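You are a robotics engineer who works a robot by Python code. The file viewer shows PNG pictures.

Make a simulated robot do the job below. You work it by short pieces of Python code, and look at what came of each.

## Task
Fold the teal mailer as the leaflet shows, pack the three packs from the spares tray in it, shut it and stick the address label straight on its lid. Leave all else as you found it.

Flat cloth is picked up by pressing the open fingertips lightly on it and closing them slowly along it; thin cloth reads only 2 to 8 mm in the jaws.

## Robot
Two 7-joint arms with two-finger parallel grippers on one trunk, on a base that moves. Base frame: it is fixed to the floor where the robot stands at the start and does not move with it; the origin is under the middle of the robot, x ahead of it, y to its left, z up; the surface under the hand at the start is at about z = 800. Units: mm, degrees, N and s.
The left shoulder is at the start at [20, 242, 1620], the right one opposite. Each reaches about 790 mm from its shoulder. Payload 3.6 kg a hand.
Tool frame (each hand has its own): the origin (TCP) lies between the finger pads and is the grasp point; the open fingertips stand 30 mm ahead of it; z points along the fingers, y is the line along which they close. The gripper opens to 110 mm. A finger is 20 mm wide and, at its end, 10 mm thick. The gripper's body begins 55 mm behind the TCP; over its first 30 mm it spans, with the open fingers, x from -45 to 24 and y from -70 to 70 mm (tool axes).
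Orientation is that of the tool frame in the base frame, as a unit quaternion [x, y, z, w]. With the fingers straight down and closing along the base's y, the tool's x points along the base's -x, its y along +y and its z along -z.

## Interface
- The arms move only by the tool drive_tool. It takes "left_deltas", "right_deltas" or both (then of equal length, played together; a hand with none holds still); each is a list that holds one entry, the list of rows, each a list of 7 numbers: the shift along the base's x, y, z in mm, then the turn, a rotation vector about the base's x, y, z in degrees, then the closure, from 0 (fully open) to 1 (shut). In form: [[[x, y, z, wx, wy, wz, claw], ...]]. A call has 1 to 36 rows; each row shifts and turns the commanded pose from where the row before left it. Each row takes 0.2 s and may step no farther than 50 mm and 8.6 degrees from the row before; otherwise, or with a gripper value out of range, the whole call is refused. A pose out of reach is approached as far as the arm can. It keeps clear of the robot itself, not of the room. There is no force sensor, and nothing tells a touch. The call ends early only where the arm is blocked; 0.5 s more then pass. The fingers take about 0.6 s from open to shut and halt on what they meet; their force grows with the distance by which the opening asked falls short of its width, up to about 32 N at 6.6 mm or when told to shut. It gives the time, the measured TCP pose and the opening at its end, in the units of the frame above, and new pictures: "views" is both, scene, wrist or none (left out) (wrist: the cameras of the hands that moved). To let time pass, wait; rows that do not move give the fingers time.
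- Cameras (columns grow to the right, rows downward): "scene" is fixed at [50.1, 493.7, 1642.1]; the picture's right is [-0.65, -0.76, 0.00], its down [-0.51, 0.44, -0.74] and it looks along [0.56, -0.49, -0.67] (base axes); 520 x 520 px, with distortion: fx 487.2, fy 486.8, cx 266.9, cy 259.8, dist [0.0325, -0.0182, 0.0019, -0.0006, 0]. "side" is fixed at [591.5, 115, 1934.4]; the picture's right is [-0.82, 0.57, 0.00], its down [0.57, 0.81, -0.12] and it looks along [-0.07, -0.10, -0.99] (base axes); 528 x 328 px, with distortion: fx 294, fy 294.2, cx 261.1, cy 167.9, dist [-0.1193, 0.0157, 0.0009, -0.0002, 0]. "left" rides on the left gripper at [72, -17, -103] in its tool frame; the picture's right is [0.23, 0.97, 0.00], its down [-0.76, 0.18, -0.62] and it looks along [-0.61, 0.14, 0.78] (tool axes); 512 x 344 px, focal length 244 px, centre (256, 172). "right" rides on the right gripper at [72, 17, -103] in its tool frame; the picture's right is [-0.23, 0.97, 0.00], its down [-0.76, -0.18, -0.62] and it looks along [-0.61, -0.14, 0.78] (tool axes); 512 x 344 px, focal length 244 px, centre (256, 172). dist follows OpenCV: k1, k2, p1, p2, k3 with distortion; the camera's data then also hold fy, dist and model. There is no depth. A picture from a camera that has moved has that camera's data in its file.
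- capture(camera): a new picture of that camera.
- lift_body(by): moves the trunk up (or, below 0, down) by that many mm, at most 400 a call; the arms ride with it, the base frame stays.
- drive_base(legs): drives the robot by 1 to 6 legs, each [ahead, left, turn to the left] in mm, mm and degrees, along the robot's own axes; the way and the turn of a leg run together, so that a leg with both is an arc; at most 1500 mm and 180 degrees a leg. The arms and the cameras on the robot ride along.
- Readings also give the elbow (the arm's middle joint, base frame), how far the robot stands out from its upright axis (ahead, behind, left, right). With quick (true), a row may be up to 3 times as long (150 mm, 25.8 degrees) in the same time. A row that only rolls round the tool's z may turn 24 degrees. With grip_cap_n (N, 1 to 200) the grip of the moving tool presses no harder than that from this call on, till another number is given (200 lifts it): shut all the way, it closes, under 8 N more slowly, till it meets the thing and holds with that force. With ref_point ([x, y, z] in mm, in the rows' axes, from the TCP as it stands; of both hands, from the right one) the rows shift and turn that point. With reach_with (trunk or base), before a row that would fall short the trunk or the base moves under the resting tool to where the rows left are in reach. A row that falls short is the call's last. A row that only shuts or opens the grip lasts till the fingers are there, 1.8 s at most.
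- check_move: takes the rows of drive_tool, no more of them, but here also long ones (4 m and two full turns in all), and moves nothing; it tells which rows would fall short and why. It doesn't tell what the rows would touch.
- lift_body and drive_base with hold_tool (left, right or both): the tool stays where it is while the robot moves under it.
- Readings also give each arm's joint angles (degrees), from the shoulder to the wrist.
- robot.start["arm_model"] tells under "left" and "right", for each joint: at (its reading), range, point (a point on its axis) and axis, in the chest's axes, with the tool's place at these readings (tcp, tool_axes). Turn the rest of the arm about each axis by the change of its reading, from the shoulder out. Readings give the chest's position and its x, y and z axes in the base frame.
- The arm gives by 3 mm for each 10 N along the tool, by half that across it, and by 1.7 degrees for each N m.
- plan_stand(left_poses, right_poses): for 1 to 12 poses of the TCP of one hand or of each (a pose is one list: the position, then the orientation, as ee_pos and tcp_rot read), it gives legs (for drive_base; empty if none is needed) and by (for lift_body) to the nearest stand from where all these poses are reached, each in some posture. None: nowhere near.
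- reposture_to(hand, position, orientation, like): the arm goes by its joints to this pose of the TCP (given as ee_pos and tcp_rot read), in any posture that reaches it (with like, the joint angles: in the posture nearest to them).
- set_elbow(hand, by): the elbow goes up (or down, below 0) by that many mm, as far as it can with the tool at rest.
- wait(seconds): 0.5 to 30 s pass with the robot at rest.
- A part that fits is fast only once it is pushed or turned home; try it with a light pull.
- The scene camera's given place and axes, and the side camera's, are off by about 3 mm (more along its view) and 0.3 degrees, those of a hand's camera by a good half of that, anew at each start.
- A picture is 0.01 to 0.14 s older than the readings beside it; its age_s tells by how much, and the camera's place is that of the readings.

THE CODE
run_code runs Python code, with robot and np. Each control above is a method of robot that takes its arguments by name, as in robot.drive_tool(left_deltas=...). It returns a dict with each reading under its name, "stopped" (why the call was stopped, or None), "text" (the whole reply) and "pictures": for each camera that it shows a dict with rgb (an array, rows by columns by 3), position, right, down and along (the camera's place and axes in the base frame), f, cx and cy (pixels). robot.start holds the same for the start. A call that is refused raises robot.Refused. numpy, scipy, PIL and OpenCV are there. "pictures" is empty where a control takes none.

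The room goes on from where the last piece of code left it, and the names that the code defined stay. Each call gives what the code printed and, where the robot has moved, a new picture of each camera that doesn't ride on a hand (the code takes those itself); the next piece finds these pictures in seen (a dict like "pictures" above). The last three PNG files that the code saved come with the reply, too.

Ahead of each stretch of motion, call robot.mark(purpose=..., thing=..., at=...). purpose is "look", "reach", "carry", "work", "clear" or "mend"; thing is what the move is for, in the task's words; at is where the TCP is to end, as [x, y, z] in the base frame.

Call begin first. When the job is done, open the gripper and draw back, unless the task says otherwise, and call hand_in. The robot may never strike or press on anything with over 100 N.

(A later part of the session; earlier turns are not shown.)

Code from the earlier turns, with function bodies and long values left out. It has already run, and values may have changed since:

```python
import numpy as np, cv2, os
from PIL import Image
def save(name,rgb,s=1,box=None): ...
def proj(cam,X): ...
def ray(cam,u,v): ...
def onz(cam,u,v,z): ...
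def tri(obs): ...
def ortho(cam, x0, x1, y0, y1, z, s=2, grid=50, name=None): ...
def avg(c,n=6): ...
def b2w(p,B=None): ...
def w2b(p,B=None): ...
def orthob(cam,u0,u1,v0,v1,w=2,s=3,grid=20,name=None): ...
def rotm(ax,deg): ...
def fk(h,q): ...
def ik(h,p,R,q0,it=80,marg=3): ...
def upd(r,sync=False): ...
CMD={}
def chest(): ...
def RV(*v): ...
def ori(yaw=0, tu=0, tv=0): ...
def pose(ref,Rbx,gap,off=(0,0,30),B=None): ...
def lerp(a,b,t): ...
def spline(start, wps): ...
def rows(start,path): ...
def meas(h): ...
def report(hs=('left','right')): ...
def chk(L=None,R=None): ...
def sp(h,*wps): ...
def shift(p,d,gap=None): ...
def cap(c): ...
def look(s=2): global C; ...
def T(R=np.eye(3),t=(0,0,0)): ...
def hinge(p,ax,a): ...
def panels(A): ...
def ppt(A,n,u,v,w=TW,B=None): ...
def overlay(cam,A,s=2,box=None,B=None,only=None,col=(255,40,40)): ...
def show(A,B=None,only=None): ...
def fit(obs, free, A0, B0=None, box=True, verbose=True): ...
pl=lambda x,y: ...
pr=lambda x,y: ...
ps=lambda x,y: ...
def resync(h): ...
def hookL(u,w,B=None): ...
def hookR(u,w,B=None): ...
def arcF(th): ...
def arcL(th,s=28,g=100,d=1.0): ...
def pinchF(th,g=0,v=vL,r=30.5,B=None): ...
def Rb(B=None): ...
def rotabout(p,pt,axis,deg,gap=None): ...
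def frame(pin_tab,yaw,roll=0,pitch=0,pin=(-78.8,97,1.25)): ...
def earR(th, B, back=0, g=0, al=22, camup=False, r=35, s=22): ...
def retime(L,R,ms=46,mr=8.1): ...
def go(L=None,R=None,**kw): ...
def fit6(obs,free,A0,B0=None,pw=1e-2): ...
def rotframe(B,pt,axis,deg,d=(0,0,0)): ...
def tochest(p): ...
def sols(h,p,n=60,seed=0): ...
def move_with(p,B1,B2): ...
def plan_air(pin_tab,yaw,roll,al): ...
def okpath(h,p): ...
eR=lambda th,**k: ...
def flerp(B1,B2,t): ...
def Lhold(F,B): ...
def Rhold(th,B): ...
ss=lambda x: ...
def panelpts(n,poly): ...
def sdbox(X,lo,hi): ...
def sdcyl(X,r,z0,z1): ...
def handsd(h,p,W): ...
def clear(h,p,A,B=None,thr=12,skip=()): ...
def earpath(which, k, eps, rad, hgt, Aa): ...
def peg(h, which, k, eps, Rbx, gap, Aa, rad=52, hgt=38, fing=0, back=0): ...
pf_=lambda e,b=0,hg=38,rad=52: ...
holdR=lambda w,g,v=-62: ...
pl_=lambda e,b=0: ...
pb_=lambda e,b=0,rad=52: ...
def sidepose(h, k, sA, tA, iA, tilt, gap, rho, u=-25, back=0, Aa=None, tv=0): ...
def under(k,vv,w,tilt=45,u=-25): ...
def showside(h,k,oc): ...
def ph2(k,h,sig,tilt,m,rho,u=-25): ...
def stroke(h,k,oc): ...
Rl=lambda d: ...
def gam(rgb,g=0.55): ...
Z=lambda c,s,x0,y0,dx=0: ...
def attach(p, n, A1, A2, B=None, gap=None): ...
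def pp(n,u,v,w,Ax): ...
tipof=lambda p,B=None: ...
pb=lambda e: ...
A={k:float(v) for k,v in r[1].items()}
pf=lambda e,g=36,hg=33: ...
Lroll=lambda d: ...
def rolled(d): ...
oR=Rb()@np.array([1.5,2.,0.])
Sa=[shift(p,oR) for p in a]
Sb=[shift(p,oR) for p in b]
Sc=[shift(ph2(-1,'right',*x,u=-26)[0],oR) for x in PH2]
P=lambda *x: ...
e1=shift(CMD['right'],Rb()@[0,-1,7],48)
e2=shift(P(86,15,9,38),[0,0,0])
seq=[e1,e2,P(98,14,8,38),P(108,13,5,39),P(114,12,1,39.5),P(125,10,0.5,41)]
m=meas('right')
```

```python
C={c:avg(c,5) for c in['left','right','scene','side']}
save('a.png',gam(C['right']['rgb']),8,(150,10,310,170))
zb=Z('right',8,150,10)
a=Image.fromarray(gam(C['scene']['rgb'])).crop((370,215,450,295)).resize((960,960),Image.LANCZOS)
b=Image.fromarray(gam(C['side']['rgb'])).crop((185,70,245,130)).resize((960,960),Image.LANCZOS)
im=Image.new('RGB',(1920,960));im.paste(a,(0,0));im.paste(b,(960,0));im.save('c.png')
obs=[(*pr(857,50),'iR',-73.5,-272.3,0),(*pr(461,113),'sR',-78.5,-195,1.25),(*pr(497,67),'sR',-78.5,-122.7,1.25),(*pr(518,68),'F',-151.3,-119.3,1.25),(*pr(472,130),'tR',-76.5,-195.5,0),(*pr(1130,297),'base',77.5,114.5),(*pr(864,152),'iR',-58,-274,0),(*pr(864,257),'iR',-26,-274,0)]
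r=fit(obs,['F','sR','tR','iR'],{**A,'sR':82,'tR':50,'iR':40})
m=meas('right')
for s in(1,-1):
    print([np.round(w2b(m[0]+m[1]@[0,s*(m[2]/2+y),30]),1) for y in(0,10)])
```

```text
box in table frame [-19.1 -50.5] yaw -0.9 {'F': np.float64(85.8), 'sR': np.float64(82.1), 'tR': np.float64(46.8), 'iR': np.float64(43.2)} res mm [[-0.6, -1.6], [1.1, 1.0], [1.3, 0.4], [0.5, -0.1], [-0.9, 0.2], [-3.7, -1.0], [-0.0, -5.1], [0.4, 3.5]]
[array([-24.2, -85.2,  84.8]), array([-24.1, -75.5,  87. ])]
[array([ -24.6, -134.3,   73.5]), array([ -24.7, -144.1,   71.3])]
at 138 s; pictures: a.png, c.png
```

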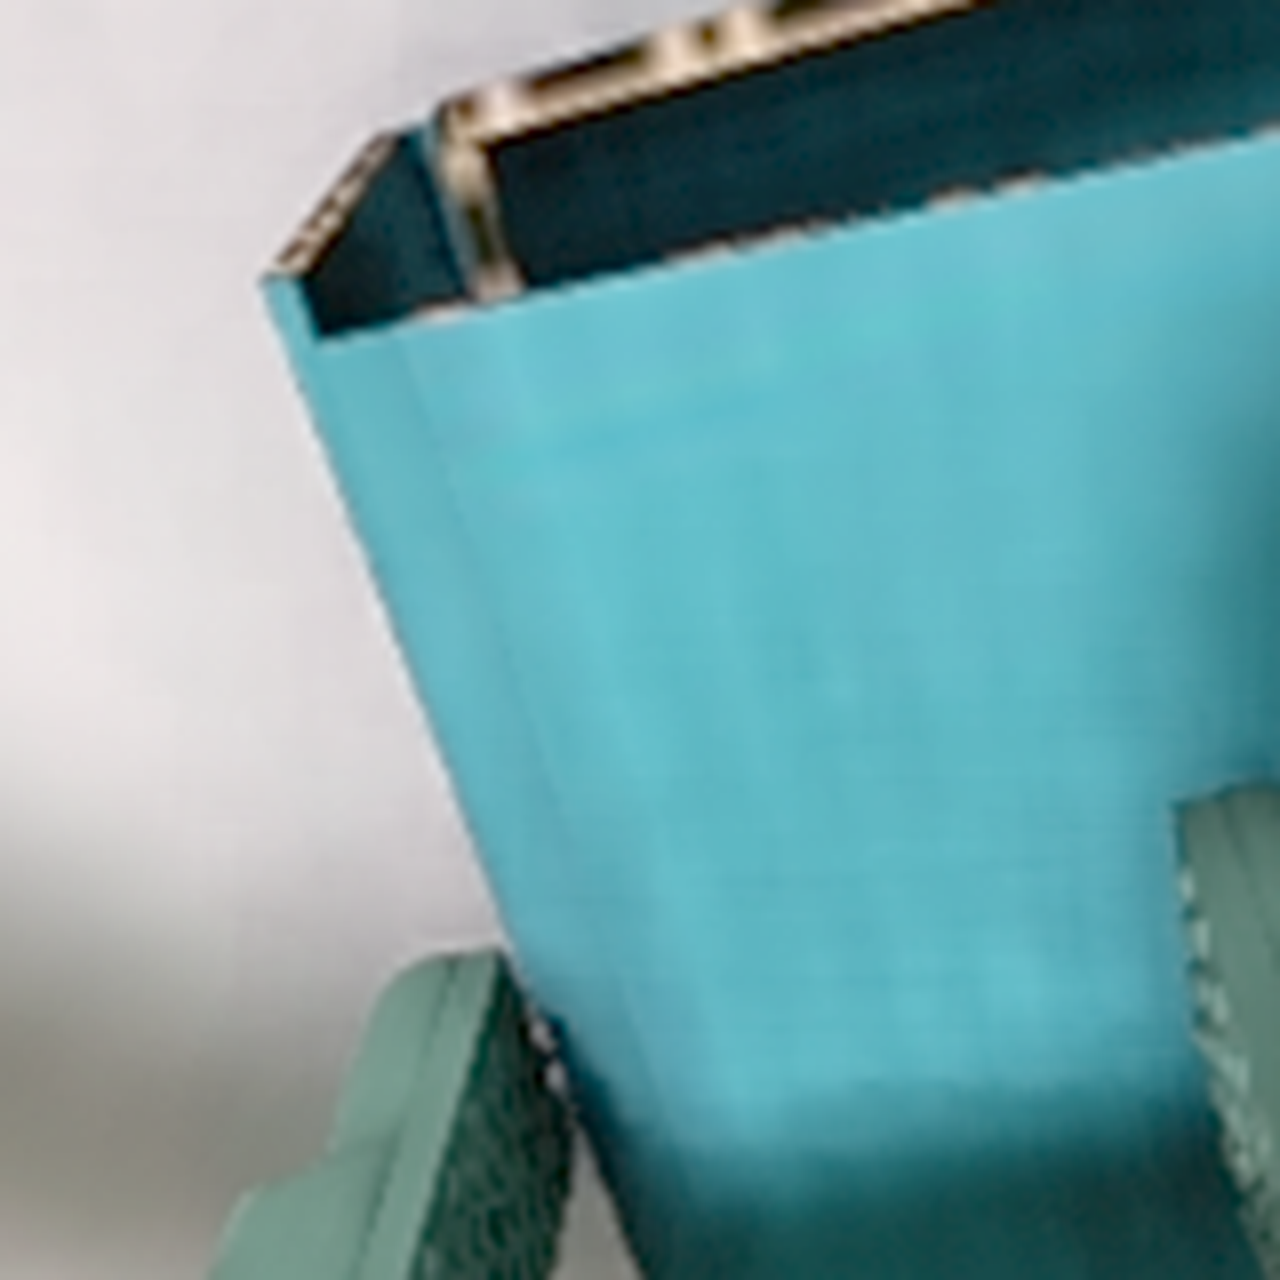

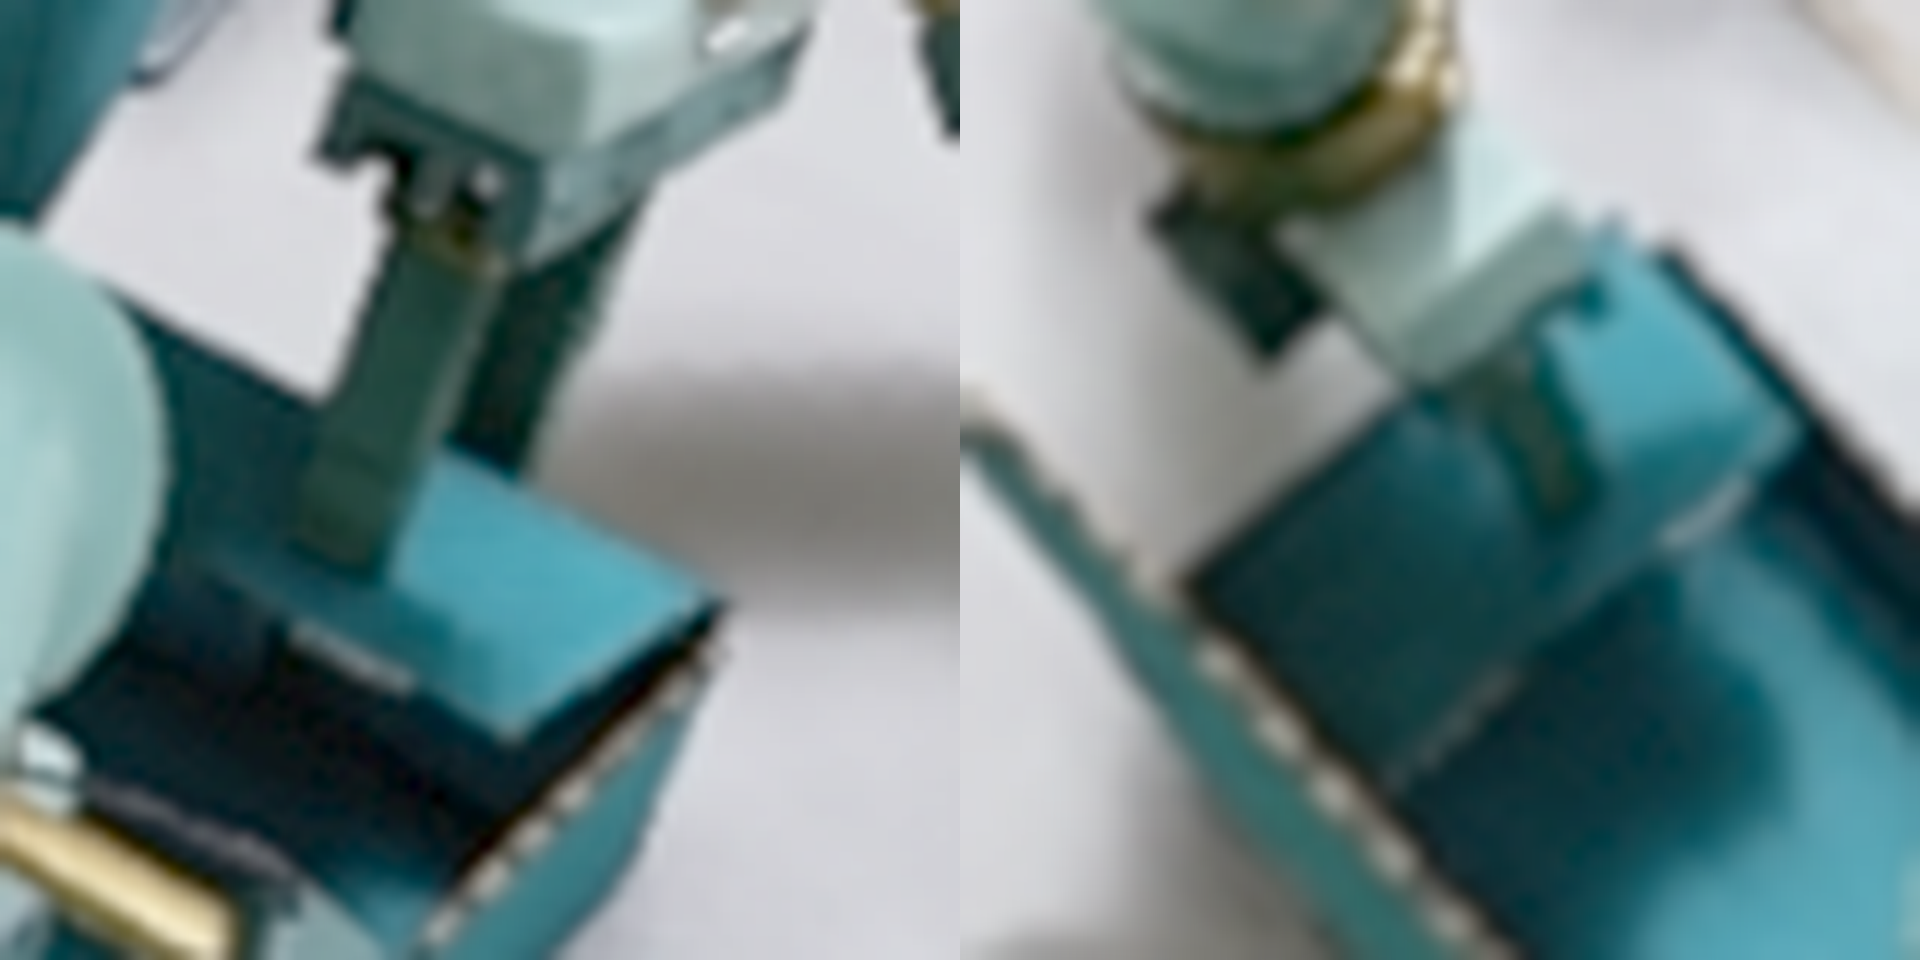

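```python
def rp(vi,wi,tl,vo,u=-25.5):
    # right hand by the inner fingertip's edge, the tilt and the outer fingertip's v
    g=(vi-vo)/np.cos(np.radians(tl));return shift(pose([u,vi,wi],ori(0,tu=tl),g,off=(0,g/2,30)),oR)
seq=[rp(-81,80,13.5,-129.5),rp(-74.5,82,12,-123.5),rp(-74,80.5,6,-123.5),rp(-74,79.5,2,-126),rp(-74,79,2,-137),rp(-74,78,2,-138),rp(-74.5,71,4,-137)]
seq2=[rp(-77,61,6,-129),rp(-81.5,52,6,-125),rp(-88,42.5,5,-124.5),rp(-93.5,33.5,3.5,-124),rp(-98.5,25,2,-124)]
print(tipof(CMD['right']))
for p in seq+seq2: print(tipof(p),round(110*(1-p[2])),clear('right',p,A,thr=14,skip=('iR','tR','sR','eFR')))
robot.mark(purpose='mend',thing='right inner panel of the mailer',at=[float(x) for x in seq[-1][0]])
go(None,seq[:6])
A.update(sR=90,tR=60,iR=28)
look();show(A)
```

```text
[ -24.8 -105.6   68.4]
[ -24.3 -103.1   74.2] 50 
[-24.3 -96.8  76.8] 50 
[-24.3 -96.6  77.9] 50 
[-24.3 -97.8  78.6] 52 
[ -24.3 -103.3   77.9] 63 
[ -24.3 -103.8   76.9] 64 
[ -24.3 -103.6   68.8] 63 
[ -24.3 -100.8   58.3] 52 
[ -24.3 -101.1   49.7] 44 
[ -24.3 -104.1   40.9] 37 
[ -24.3 -106.6   32.6] 31 
[ -24.3 -109.1   24.6] 26 
right tip [ -24.3 -106.5   77.4] err [-0.1 -2.3  0.5] rot [-0.7 -0.1 -0.8] gap 63.4 / 64.0 q [  61.   36.  -65.  109.  106. -123.  108.] elb [-171. -360.  260.]
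at 140 s; pictures: scene, side, a.png, b.png, c.png
```

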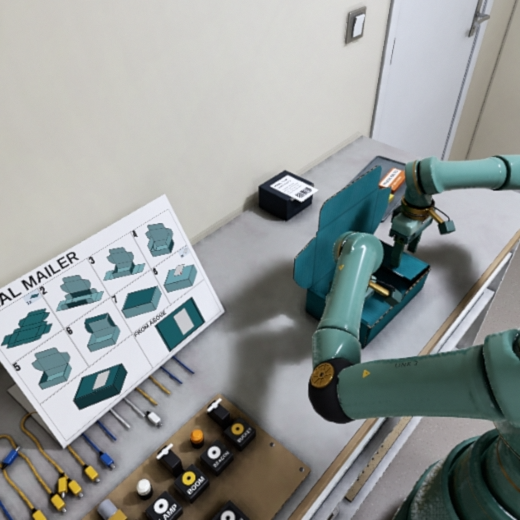

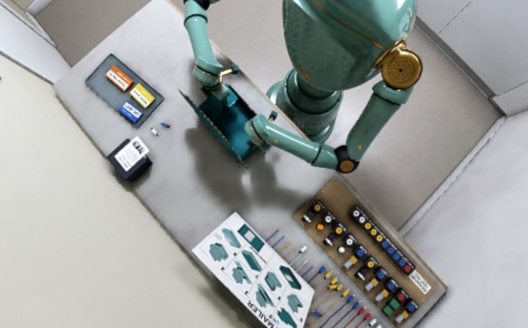

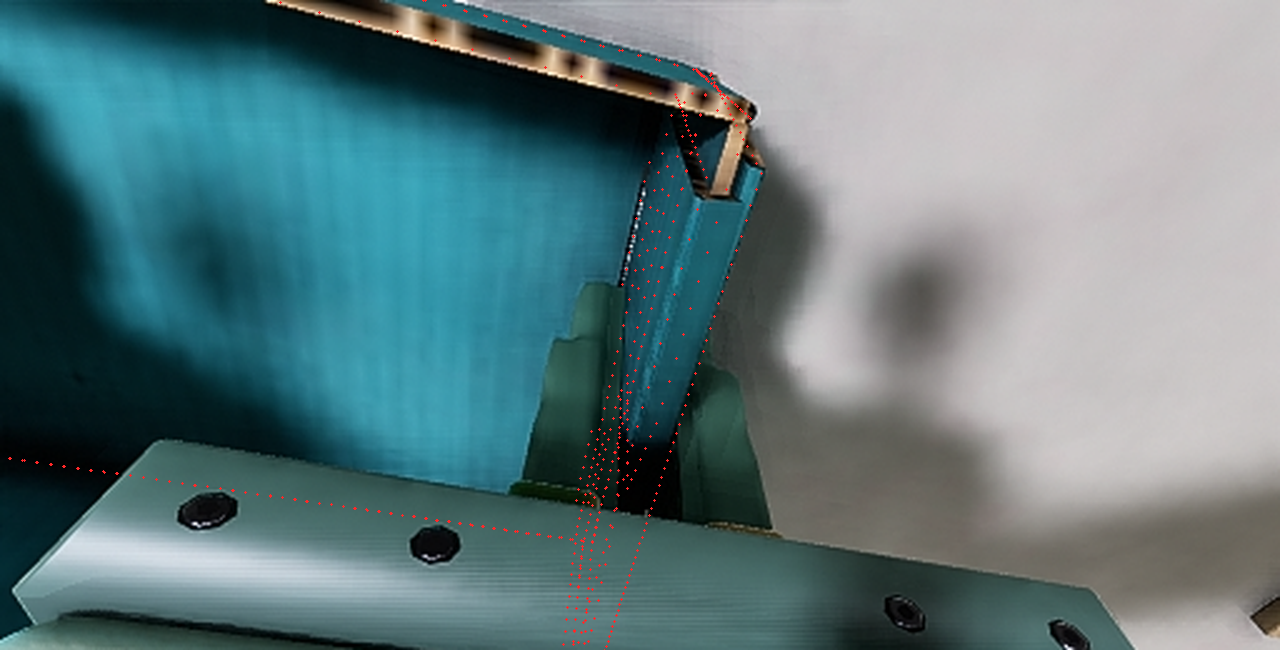

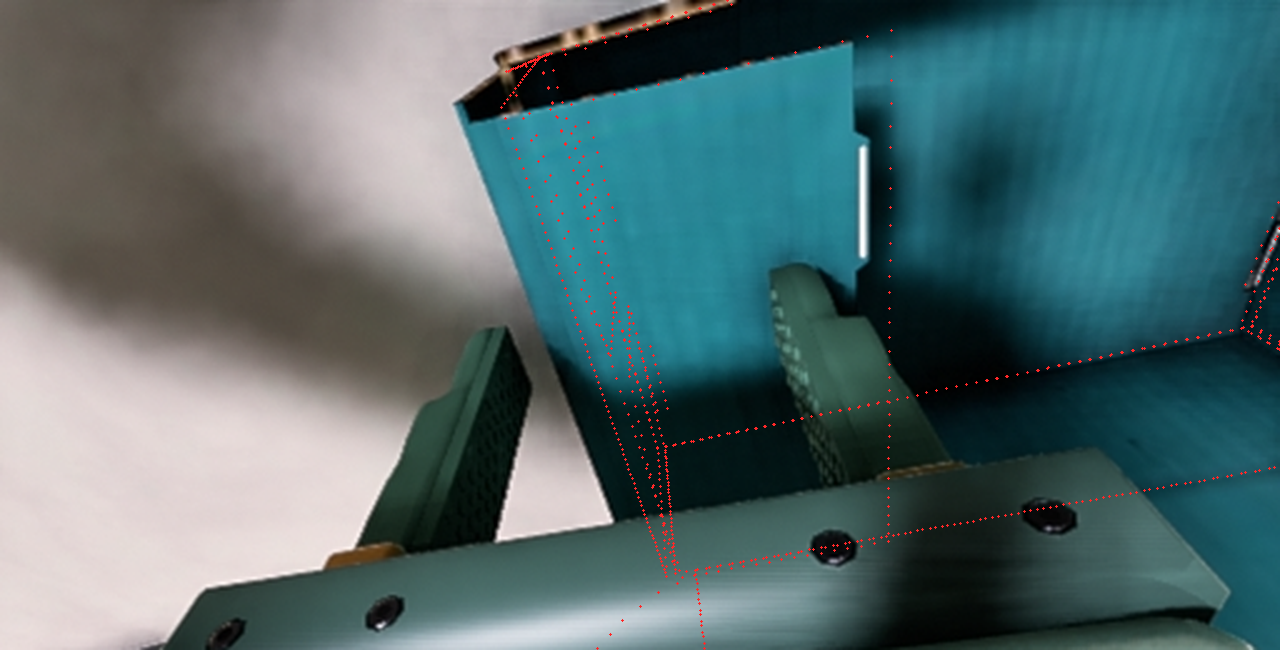

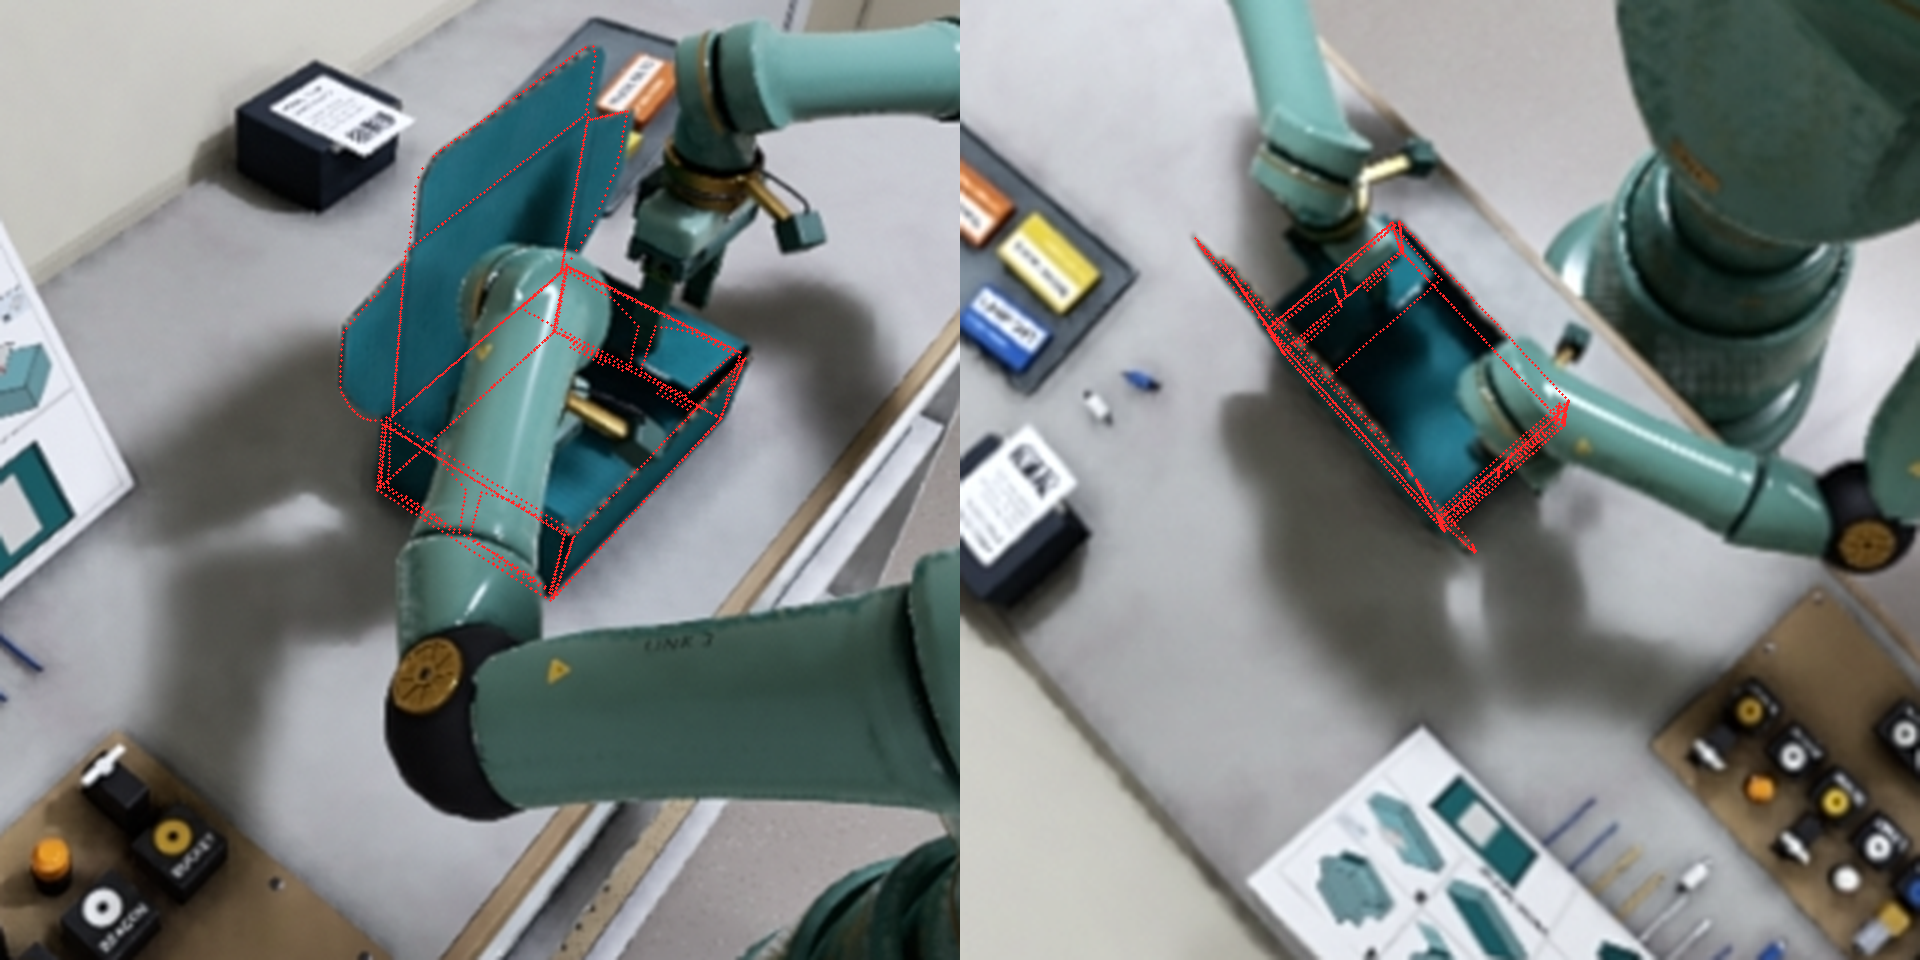

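```python
seq=[rp(-74,77.5,7,-139),rp(-73.5,77,12,-138),rp(-72,76,13,-129),rp(-71,74,13,-124),rp(-71.5,69,12,-123.5),rp(-74,60,10,-124)]
robot.mark(purpose='work',thing='right inner panel of the mailer',at=[float(x) for x in seq2[-1][0]])
go(None,seq)
A.update(sR=90,tR=70,iR=43)
look();show(A)
```

```text
right tip [-25.7 -99.8  58.4] err [-1.4 -2.8  2.9] rot [-0.3  0.1 -0.7] gap 50.8 / 50.8 q [  52.   38.  -57.  108.  100. -114.   97.] elb [-197. -367.  235.]
at 142 s; pictures: scene, side, a.png, b.png, c.png
```

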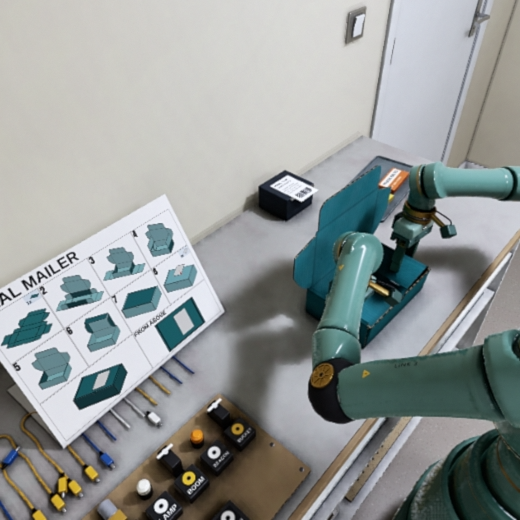

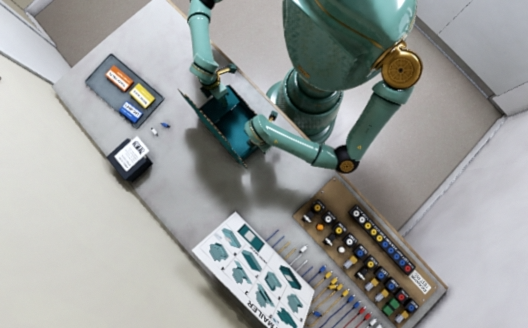

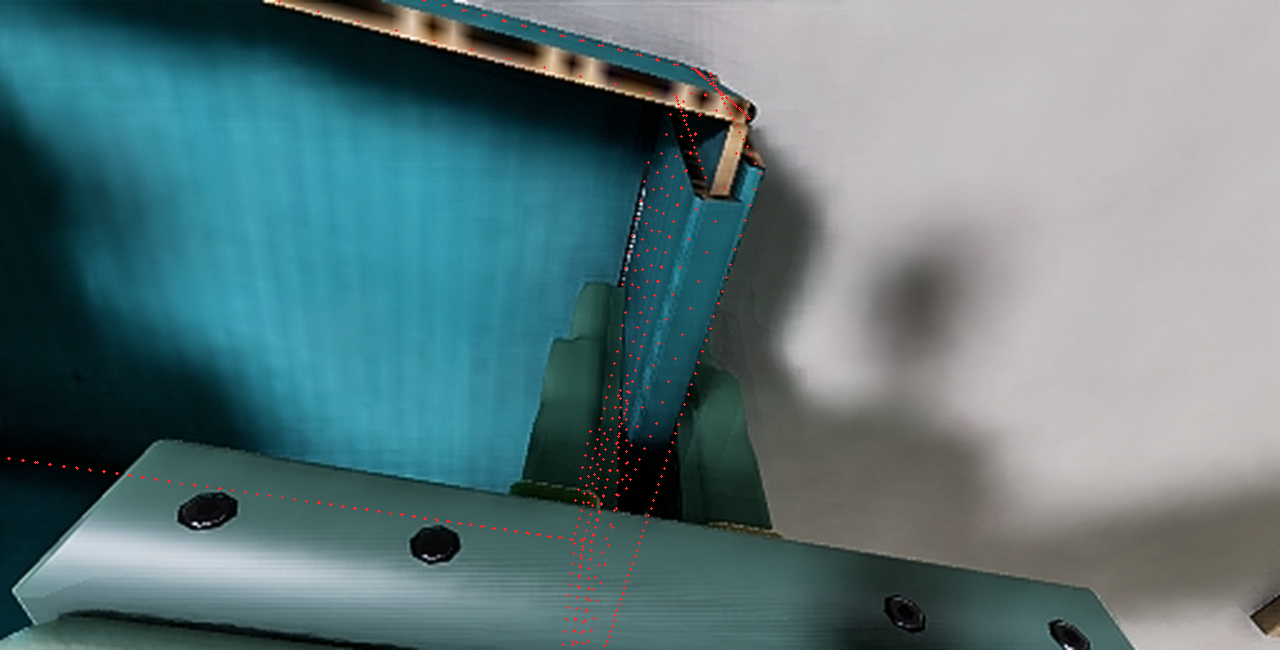

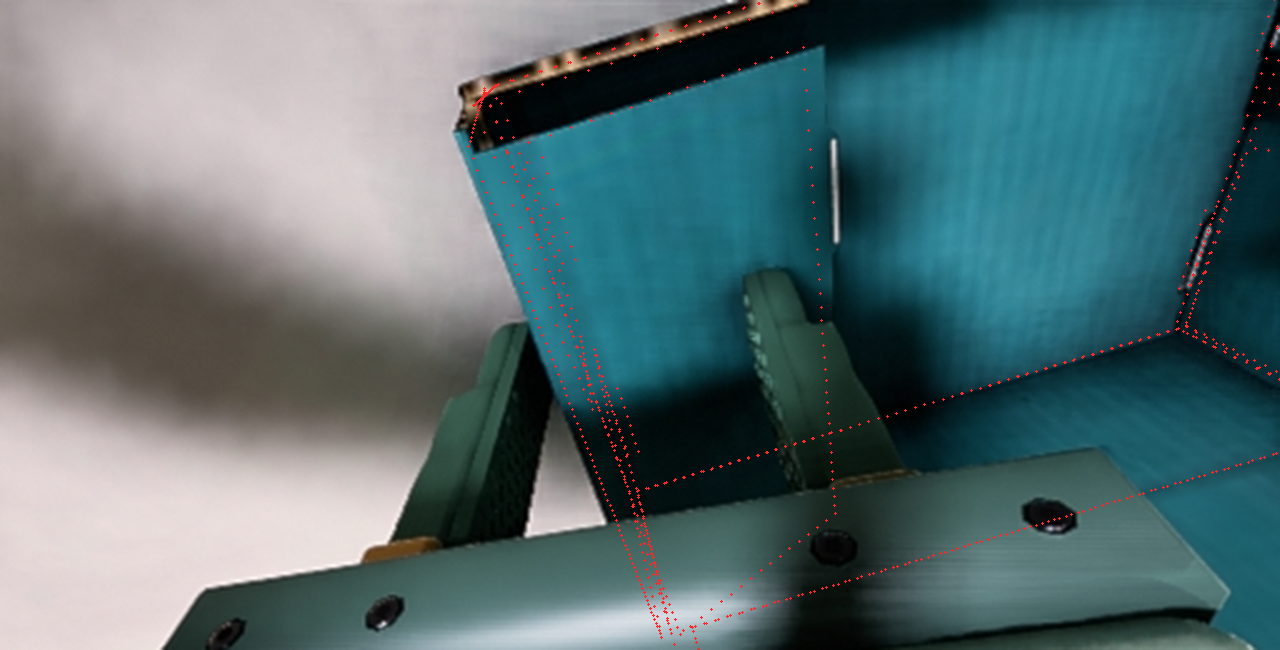

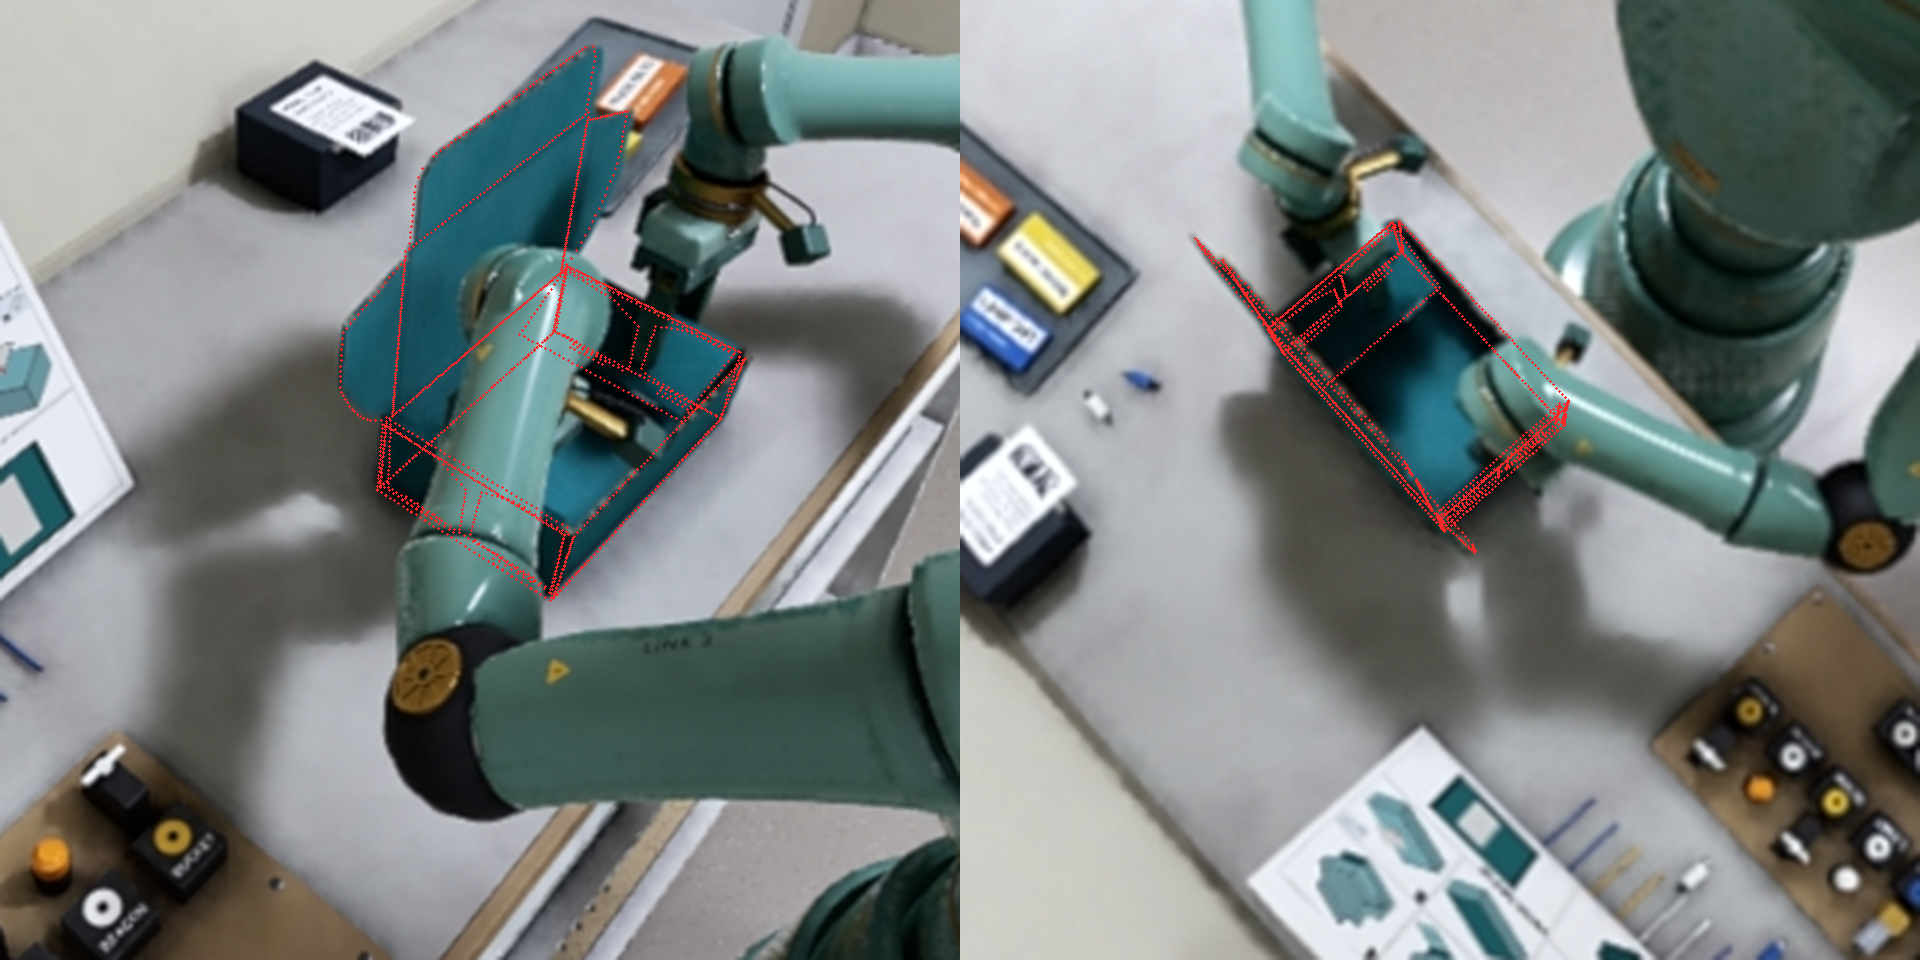

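```python
seq=[rp(-78.5,50,8,-124),rp(-86,40,6,-124),rp(-92.5,32,4,-124),rp(-98.5,24.5,2,-124)]
go(None,seq)
m=meas('right');print(m[0]-CMD['right'][0])
if (m[0]-CMD['right'][0])[2]<5.5:
    q0=rp(-104,19,0,-124);q1=shift(pose([-25.5,-116.8,16.5],ori(0),13),oR);q2=shift(pose([-25.5,-119.3,14],ori(0),0),oR)
    go(None,[q0,q1,q2,q2])
    A.update(sR=90,tR=90,iR=90)
look();show(A)
save('a.png',gam(C['right']['rgb']),7,(140,0,320,180))
```

```text
right tip [ -25.5 -112.5   26.4] err [-1.3 -3.   2.4] rot [-0.9 -0.2 -0.7] gap 23.5 / 25.5 q [  53.   35.  -63.  105.   96. -118.  100.] elb [-192. -353.  230.]
[-0.94517926 -3.11468089  2.363515  ]
right tip [ -26.5 -112.9   25.1] err [-2.3  3.7 11.1] rot [ 1.1 -0.2 -0.6] gap 19.8 / 0.0 q [  53.   35.  -63.  105.   95. -117.   99.] elb [-195. -355.  229.]
at 144 s; pictures: scene, side, b.png, c.png, a.png
```

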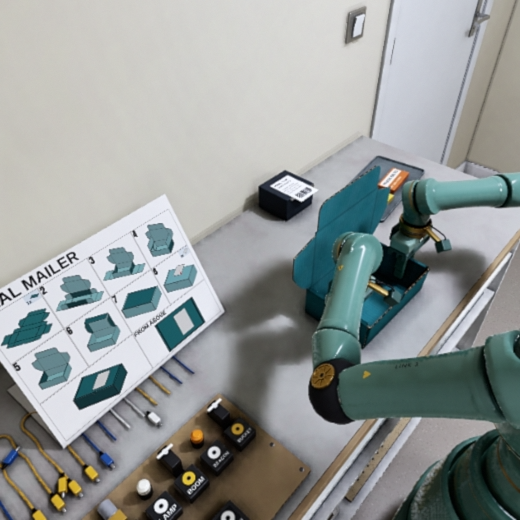

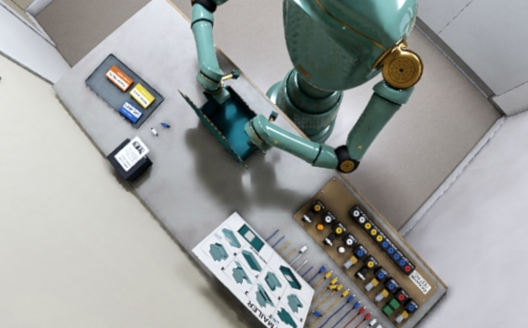

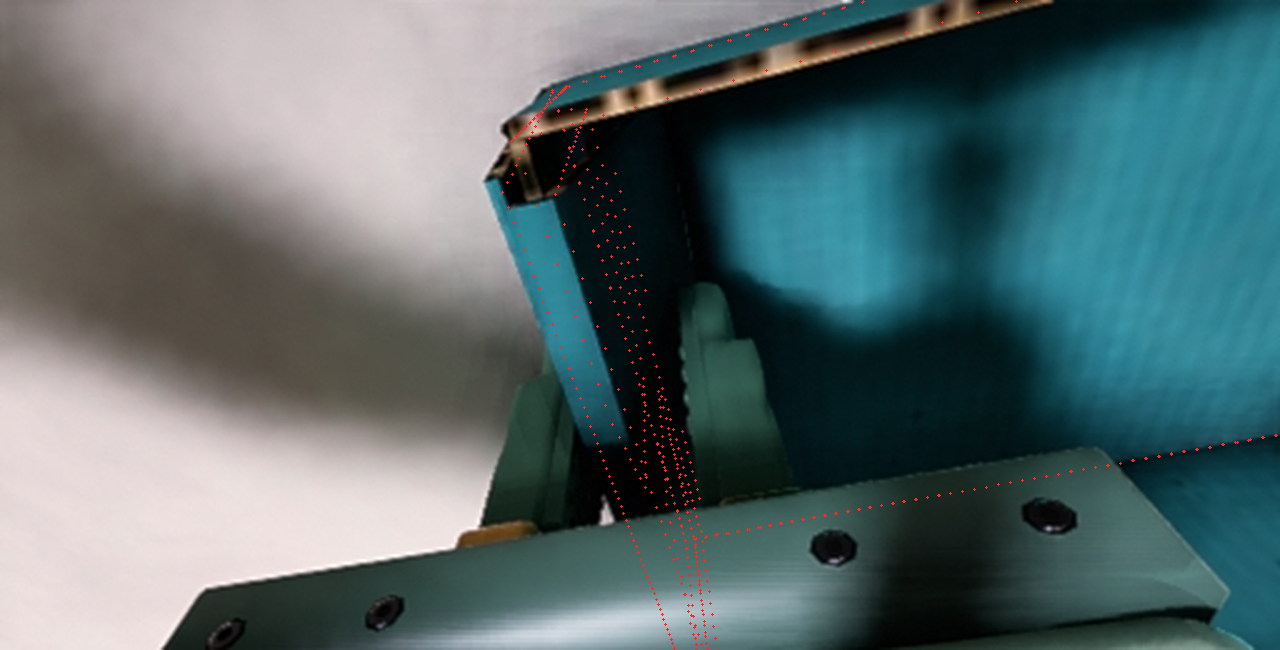

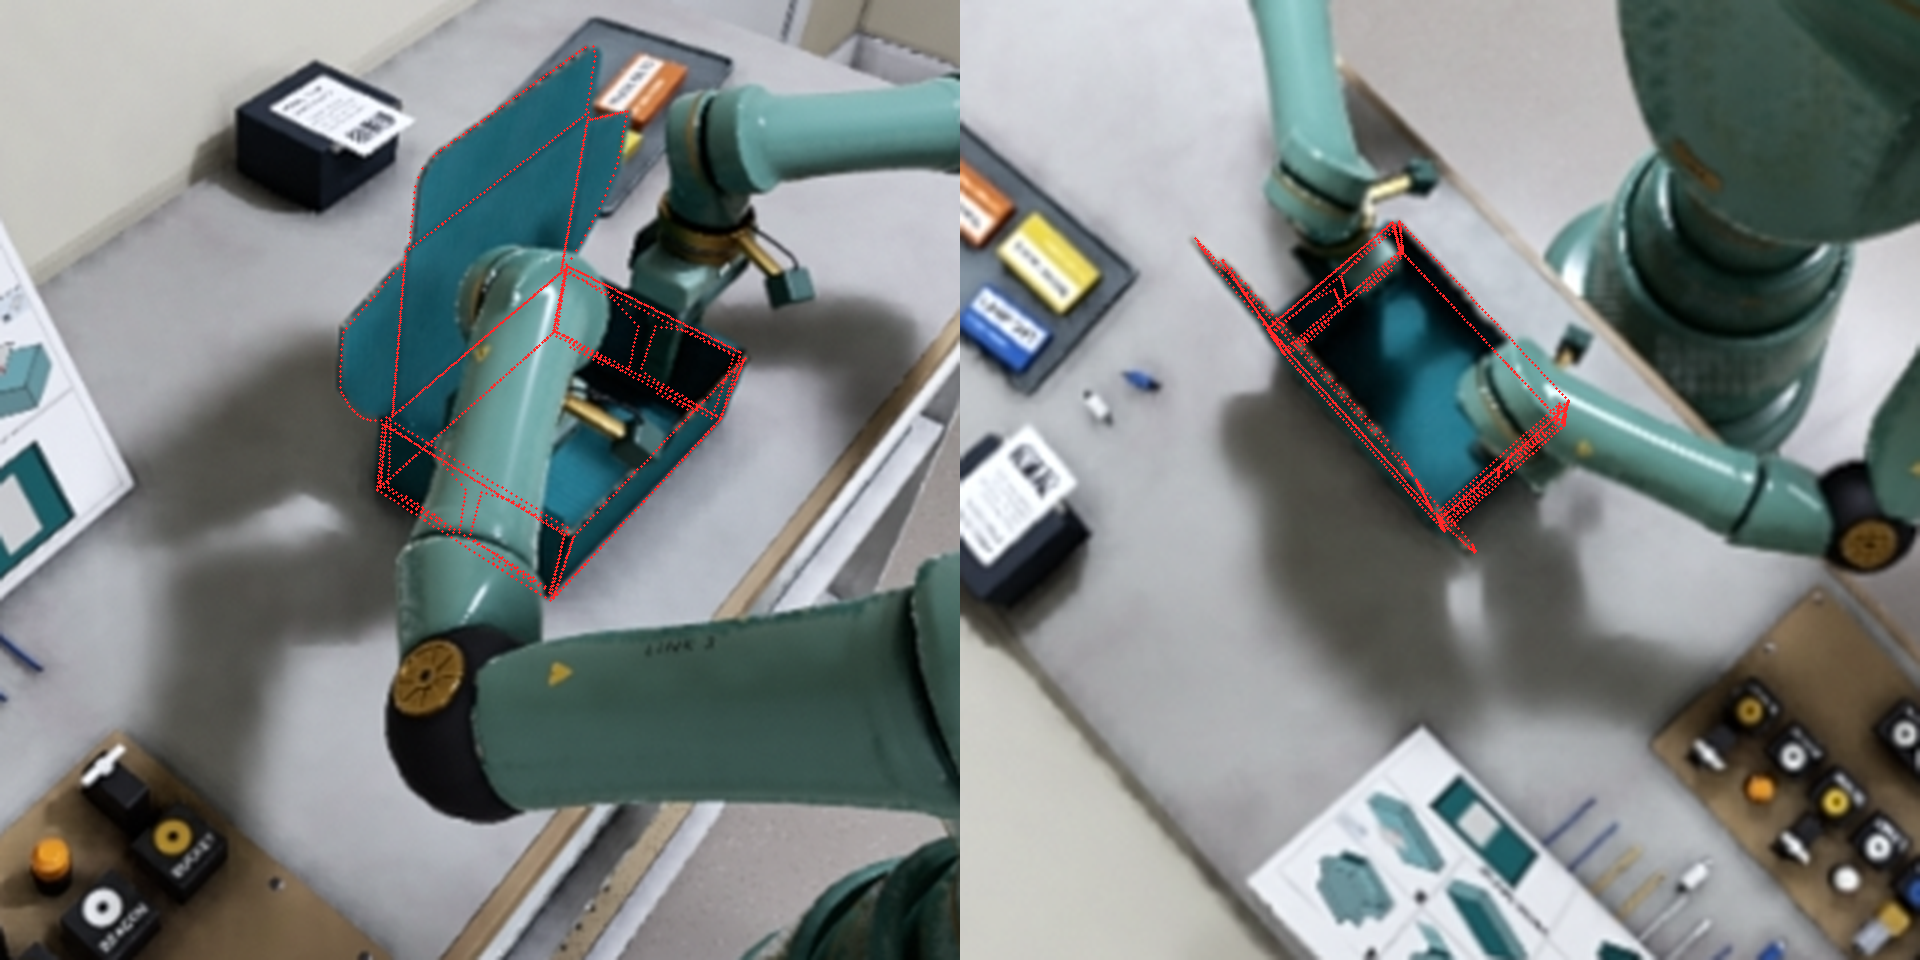

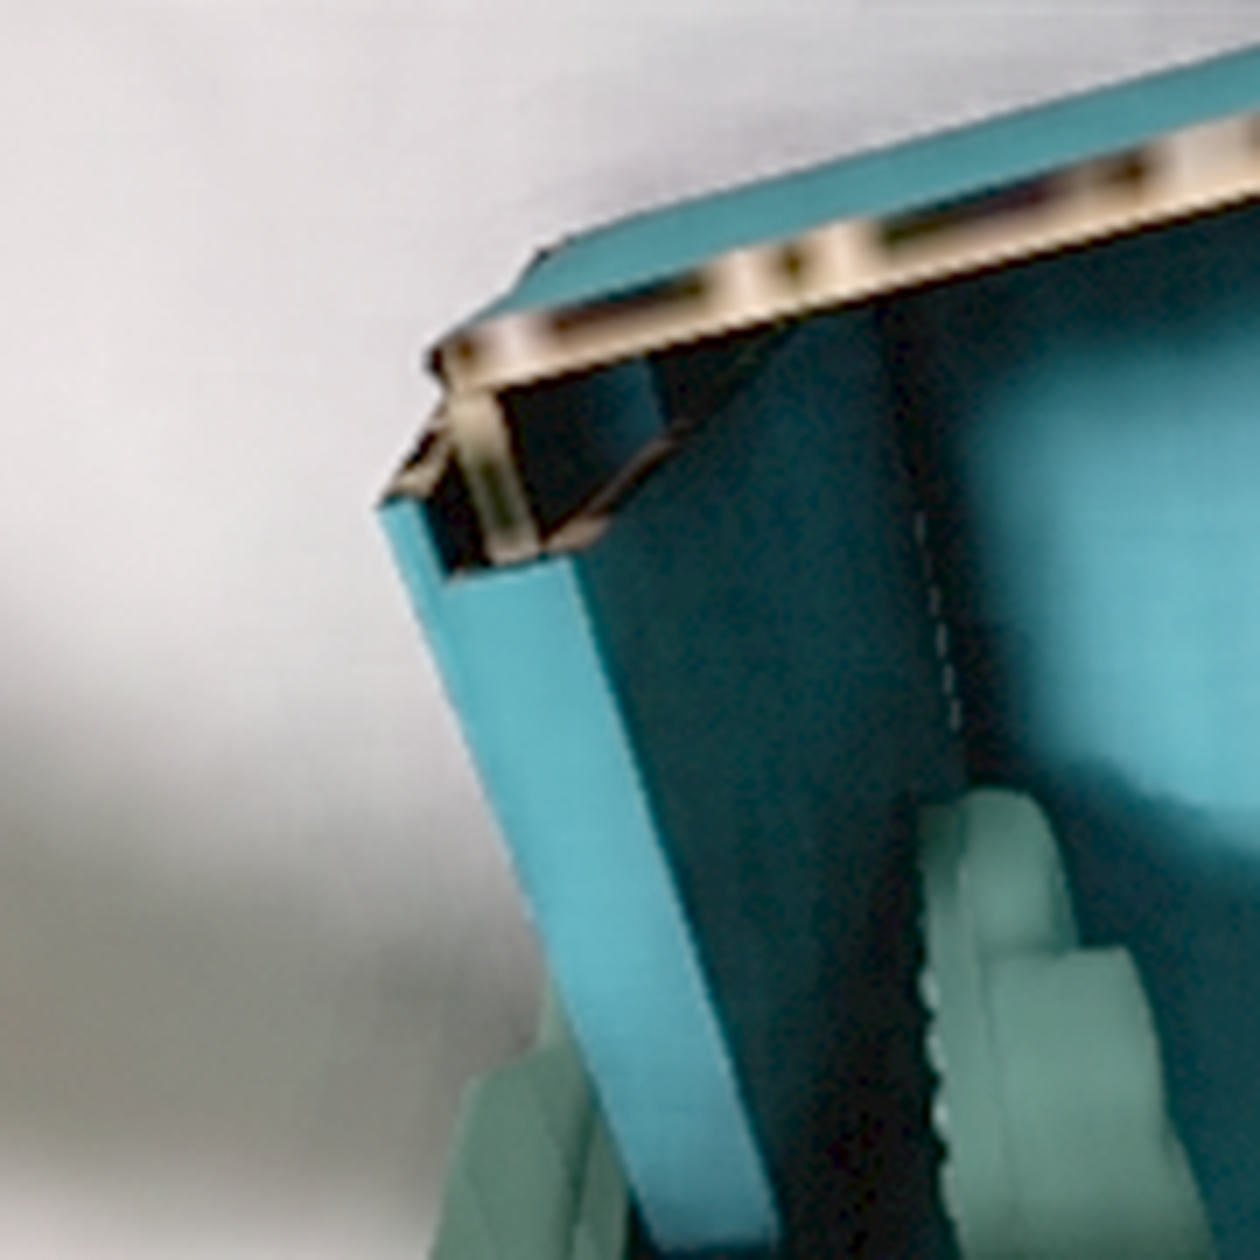

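```python
r0=rp(-100.5,25,0,-124.5);r1=rp(-99,21,-3,-127.5);r2=rp(-98,14,-6,-130.5);r3=rp(-99,10.5,-7,-131.3)
r4=rp(-105,11,-5,-129.2);r5=rp(-110,11.6,-2.5,-126.5);r6=rp(-114,12.2,0,-124);r7=shift(pose([-25.5,-119.5,12.4],ori(0),0),oR)
print([clear('right',p,A,thr=12,skip=('iR','tR','sR','eFR')) for p in(r1,r2,r3,r7)])
robot.mark(purpose='mend',thing='right inner panel of the mailer',at=[float(x) for x in r7[0]])
go(None,[r0,r0,r1,r2,r3,r4,r5,r6,r7,r7])
look();show(A)
save('a.png',gam(C['right']['rgb']),7,(140,0,320,180))
```

```text
['', 'f+/base:10', 'f+/base:7', 'f+/base:10 f-/base:10']
right tip [ -24.  -120.3   16.3] err [ 0.1 -2.8  3.9] rot [-0.4 -0.3 -0.6] gap 9.0 / 0.0 q [  52.   35.  -63.  104.   94. -118.   99.] elb [-194. -352.  225.]
at 146 s; pictures: scene, side, b.png, c.png, a.png
```

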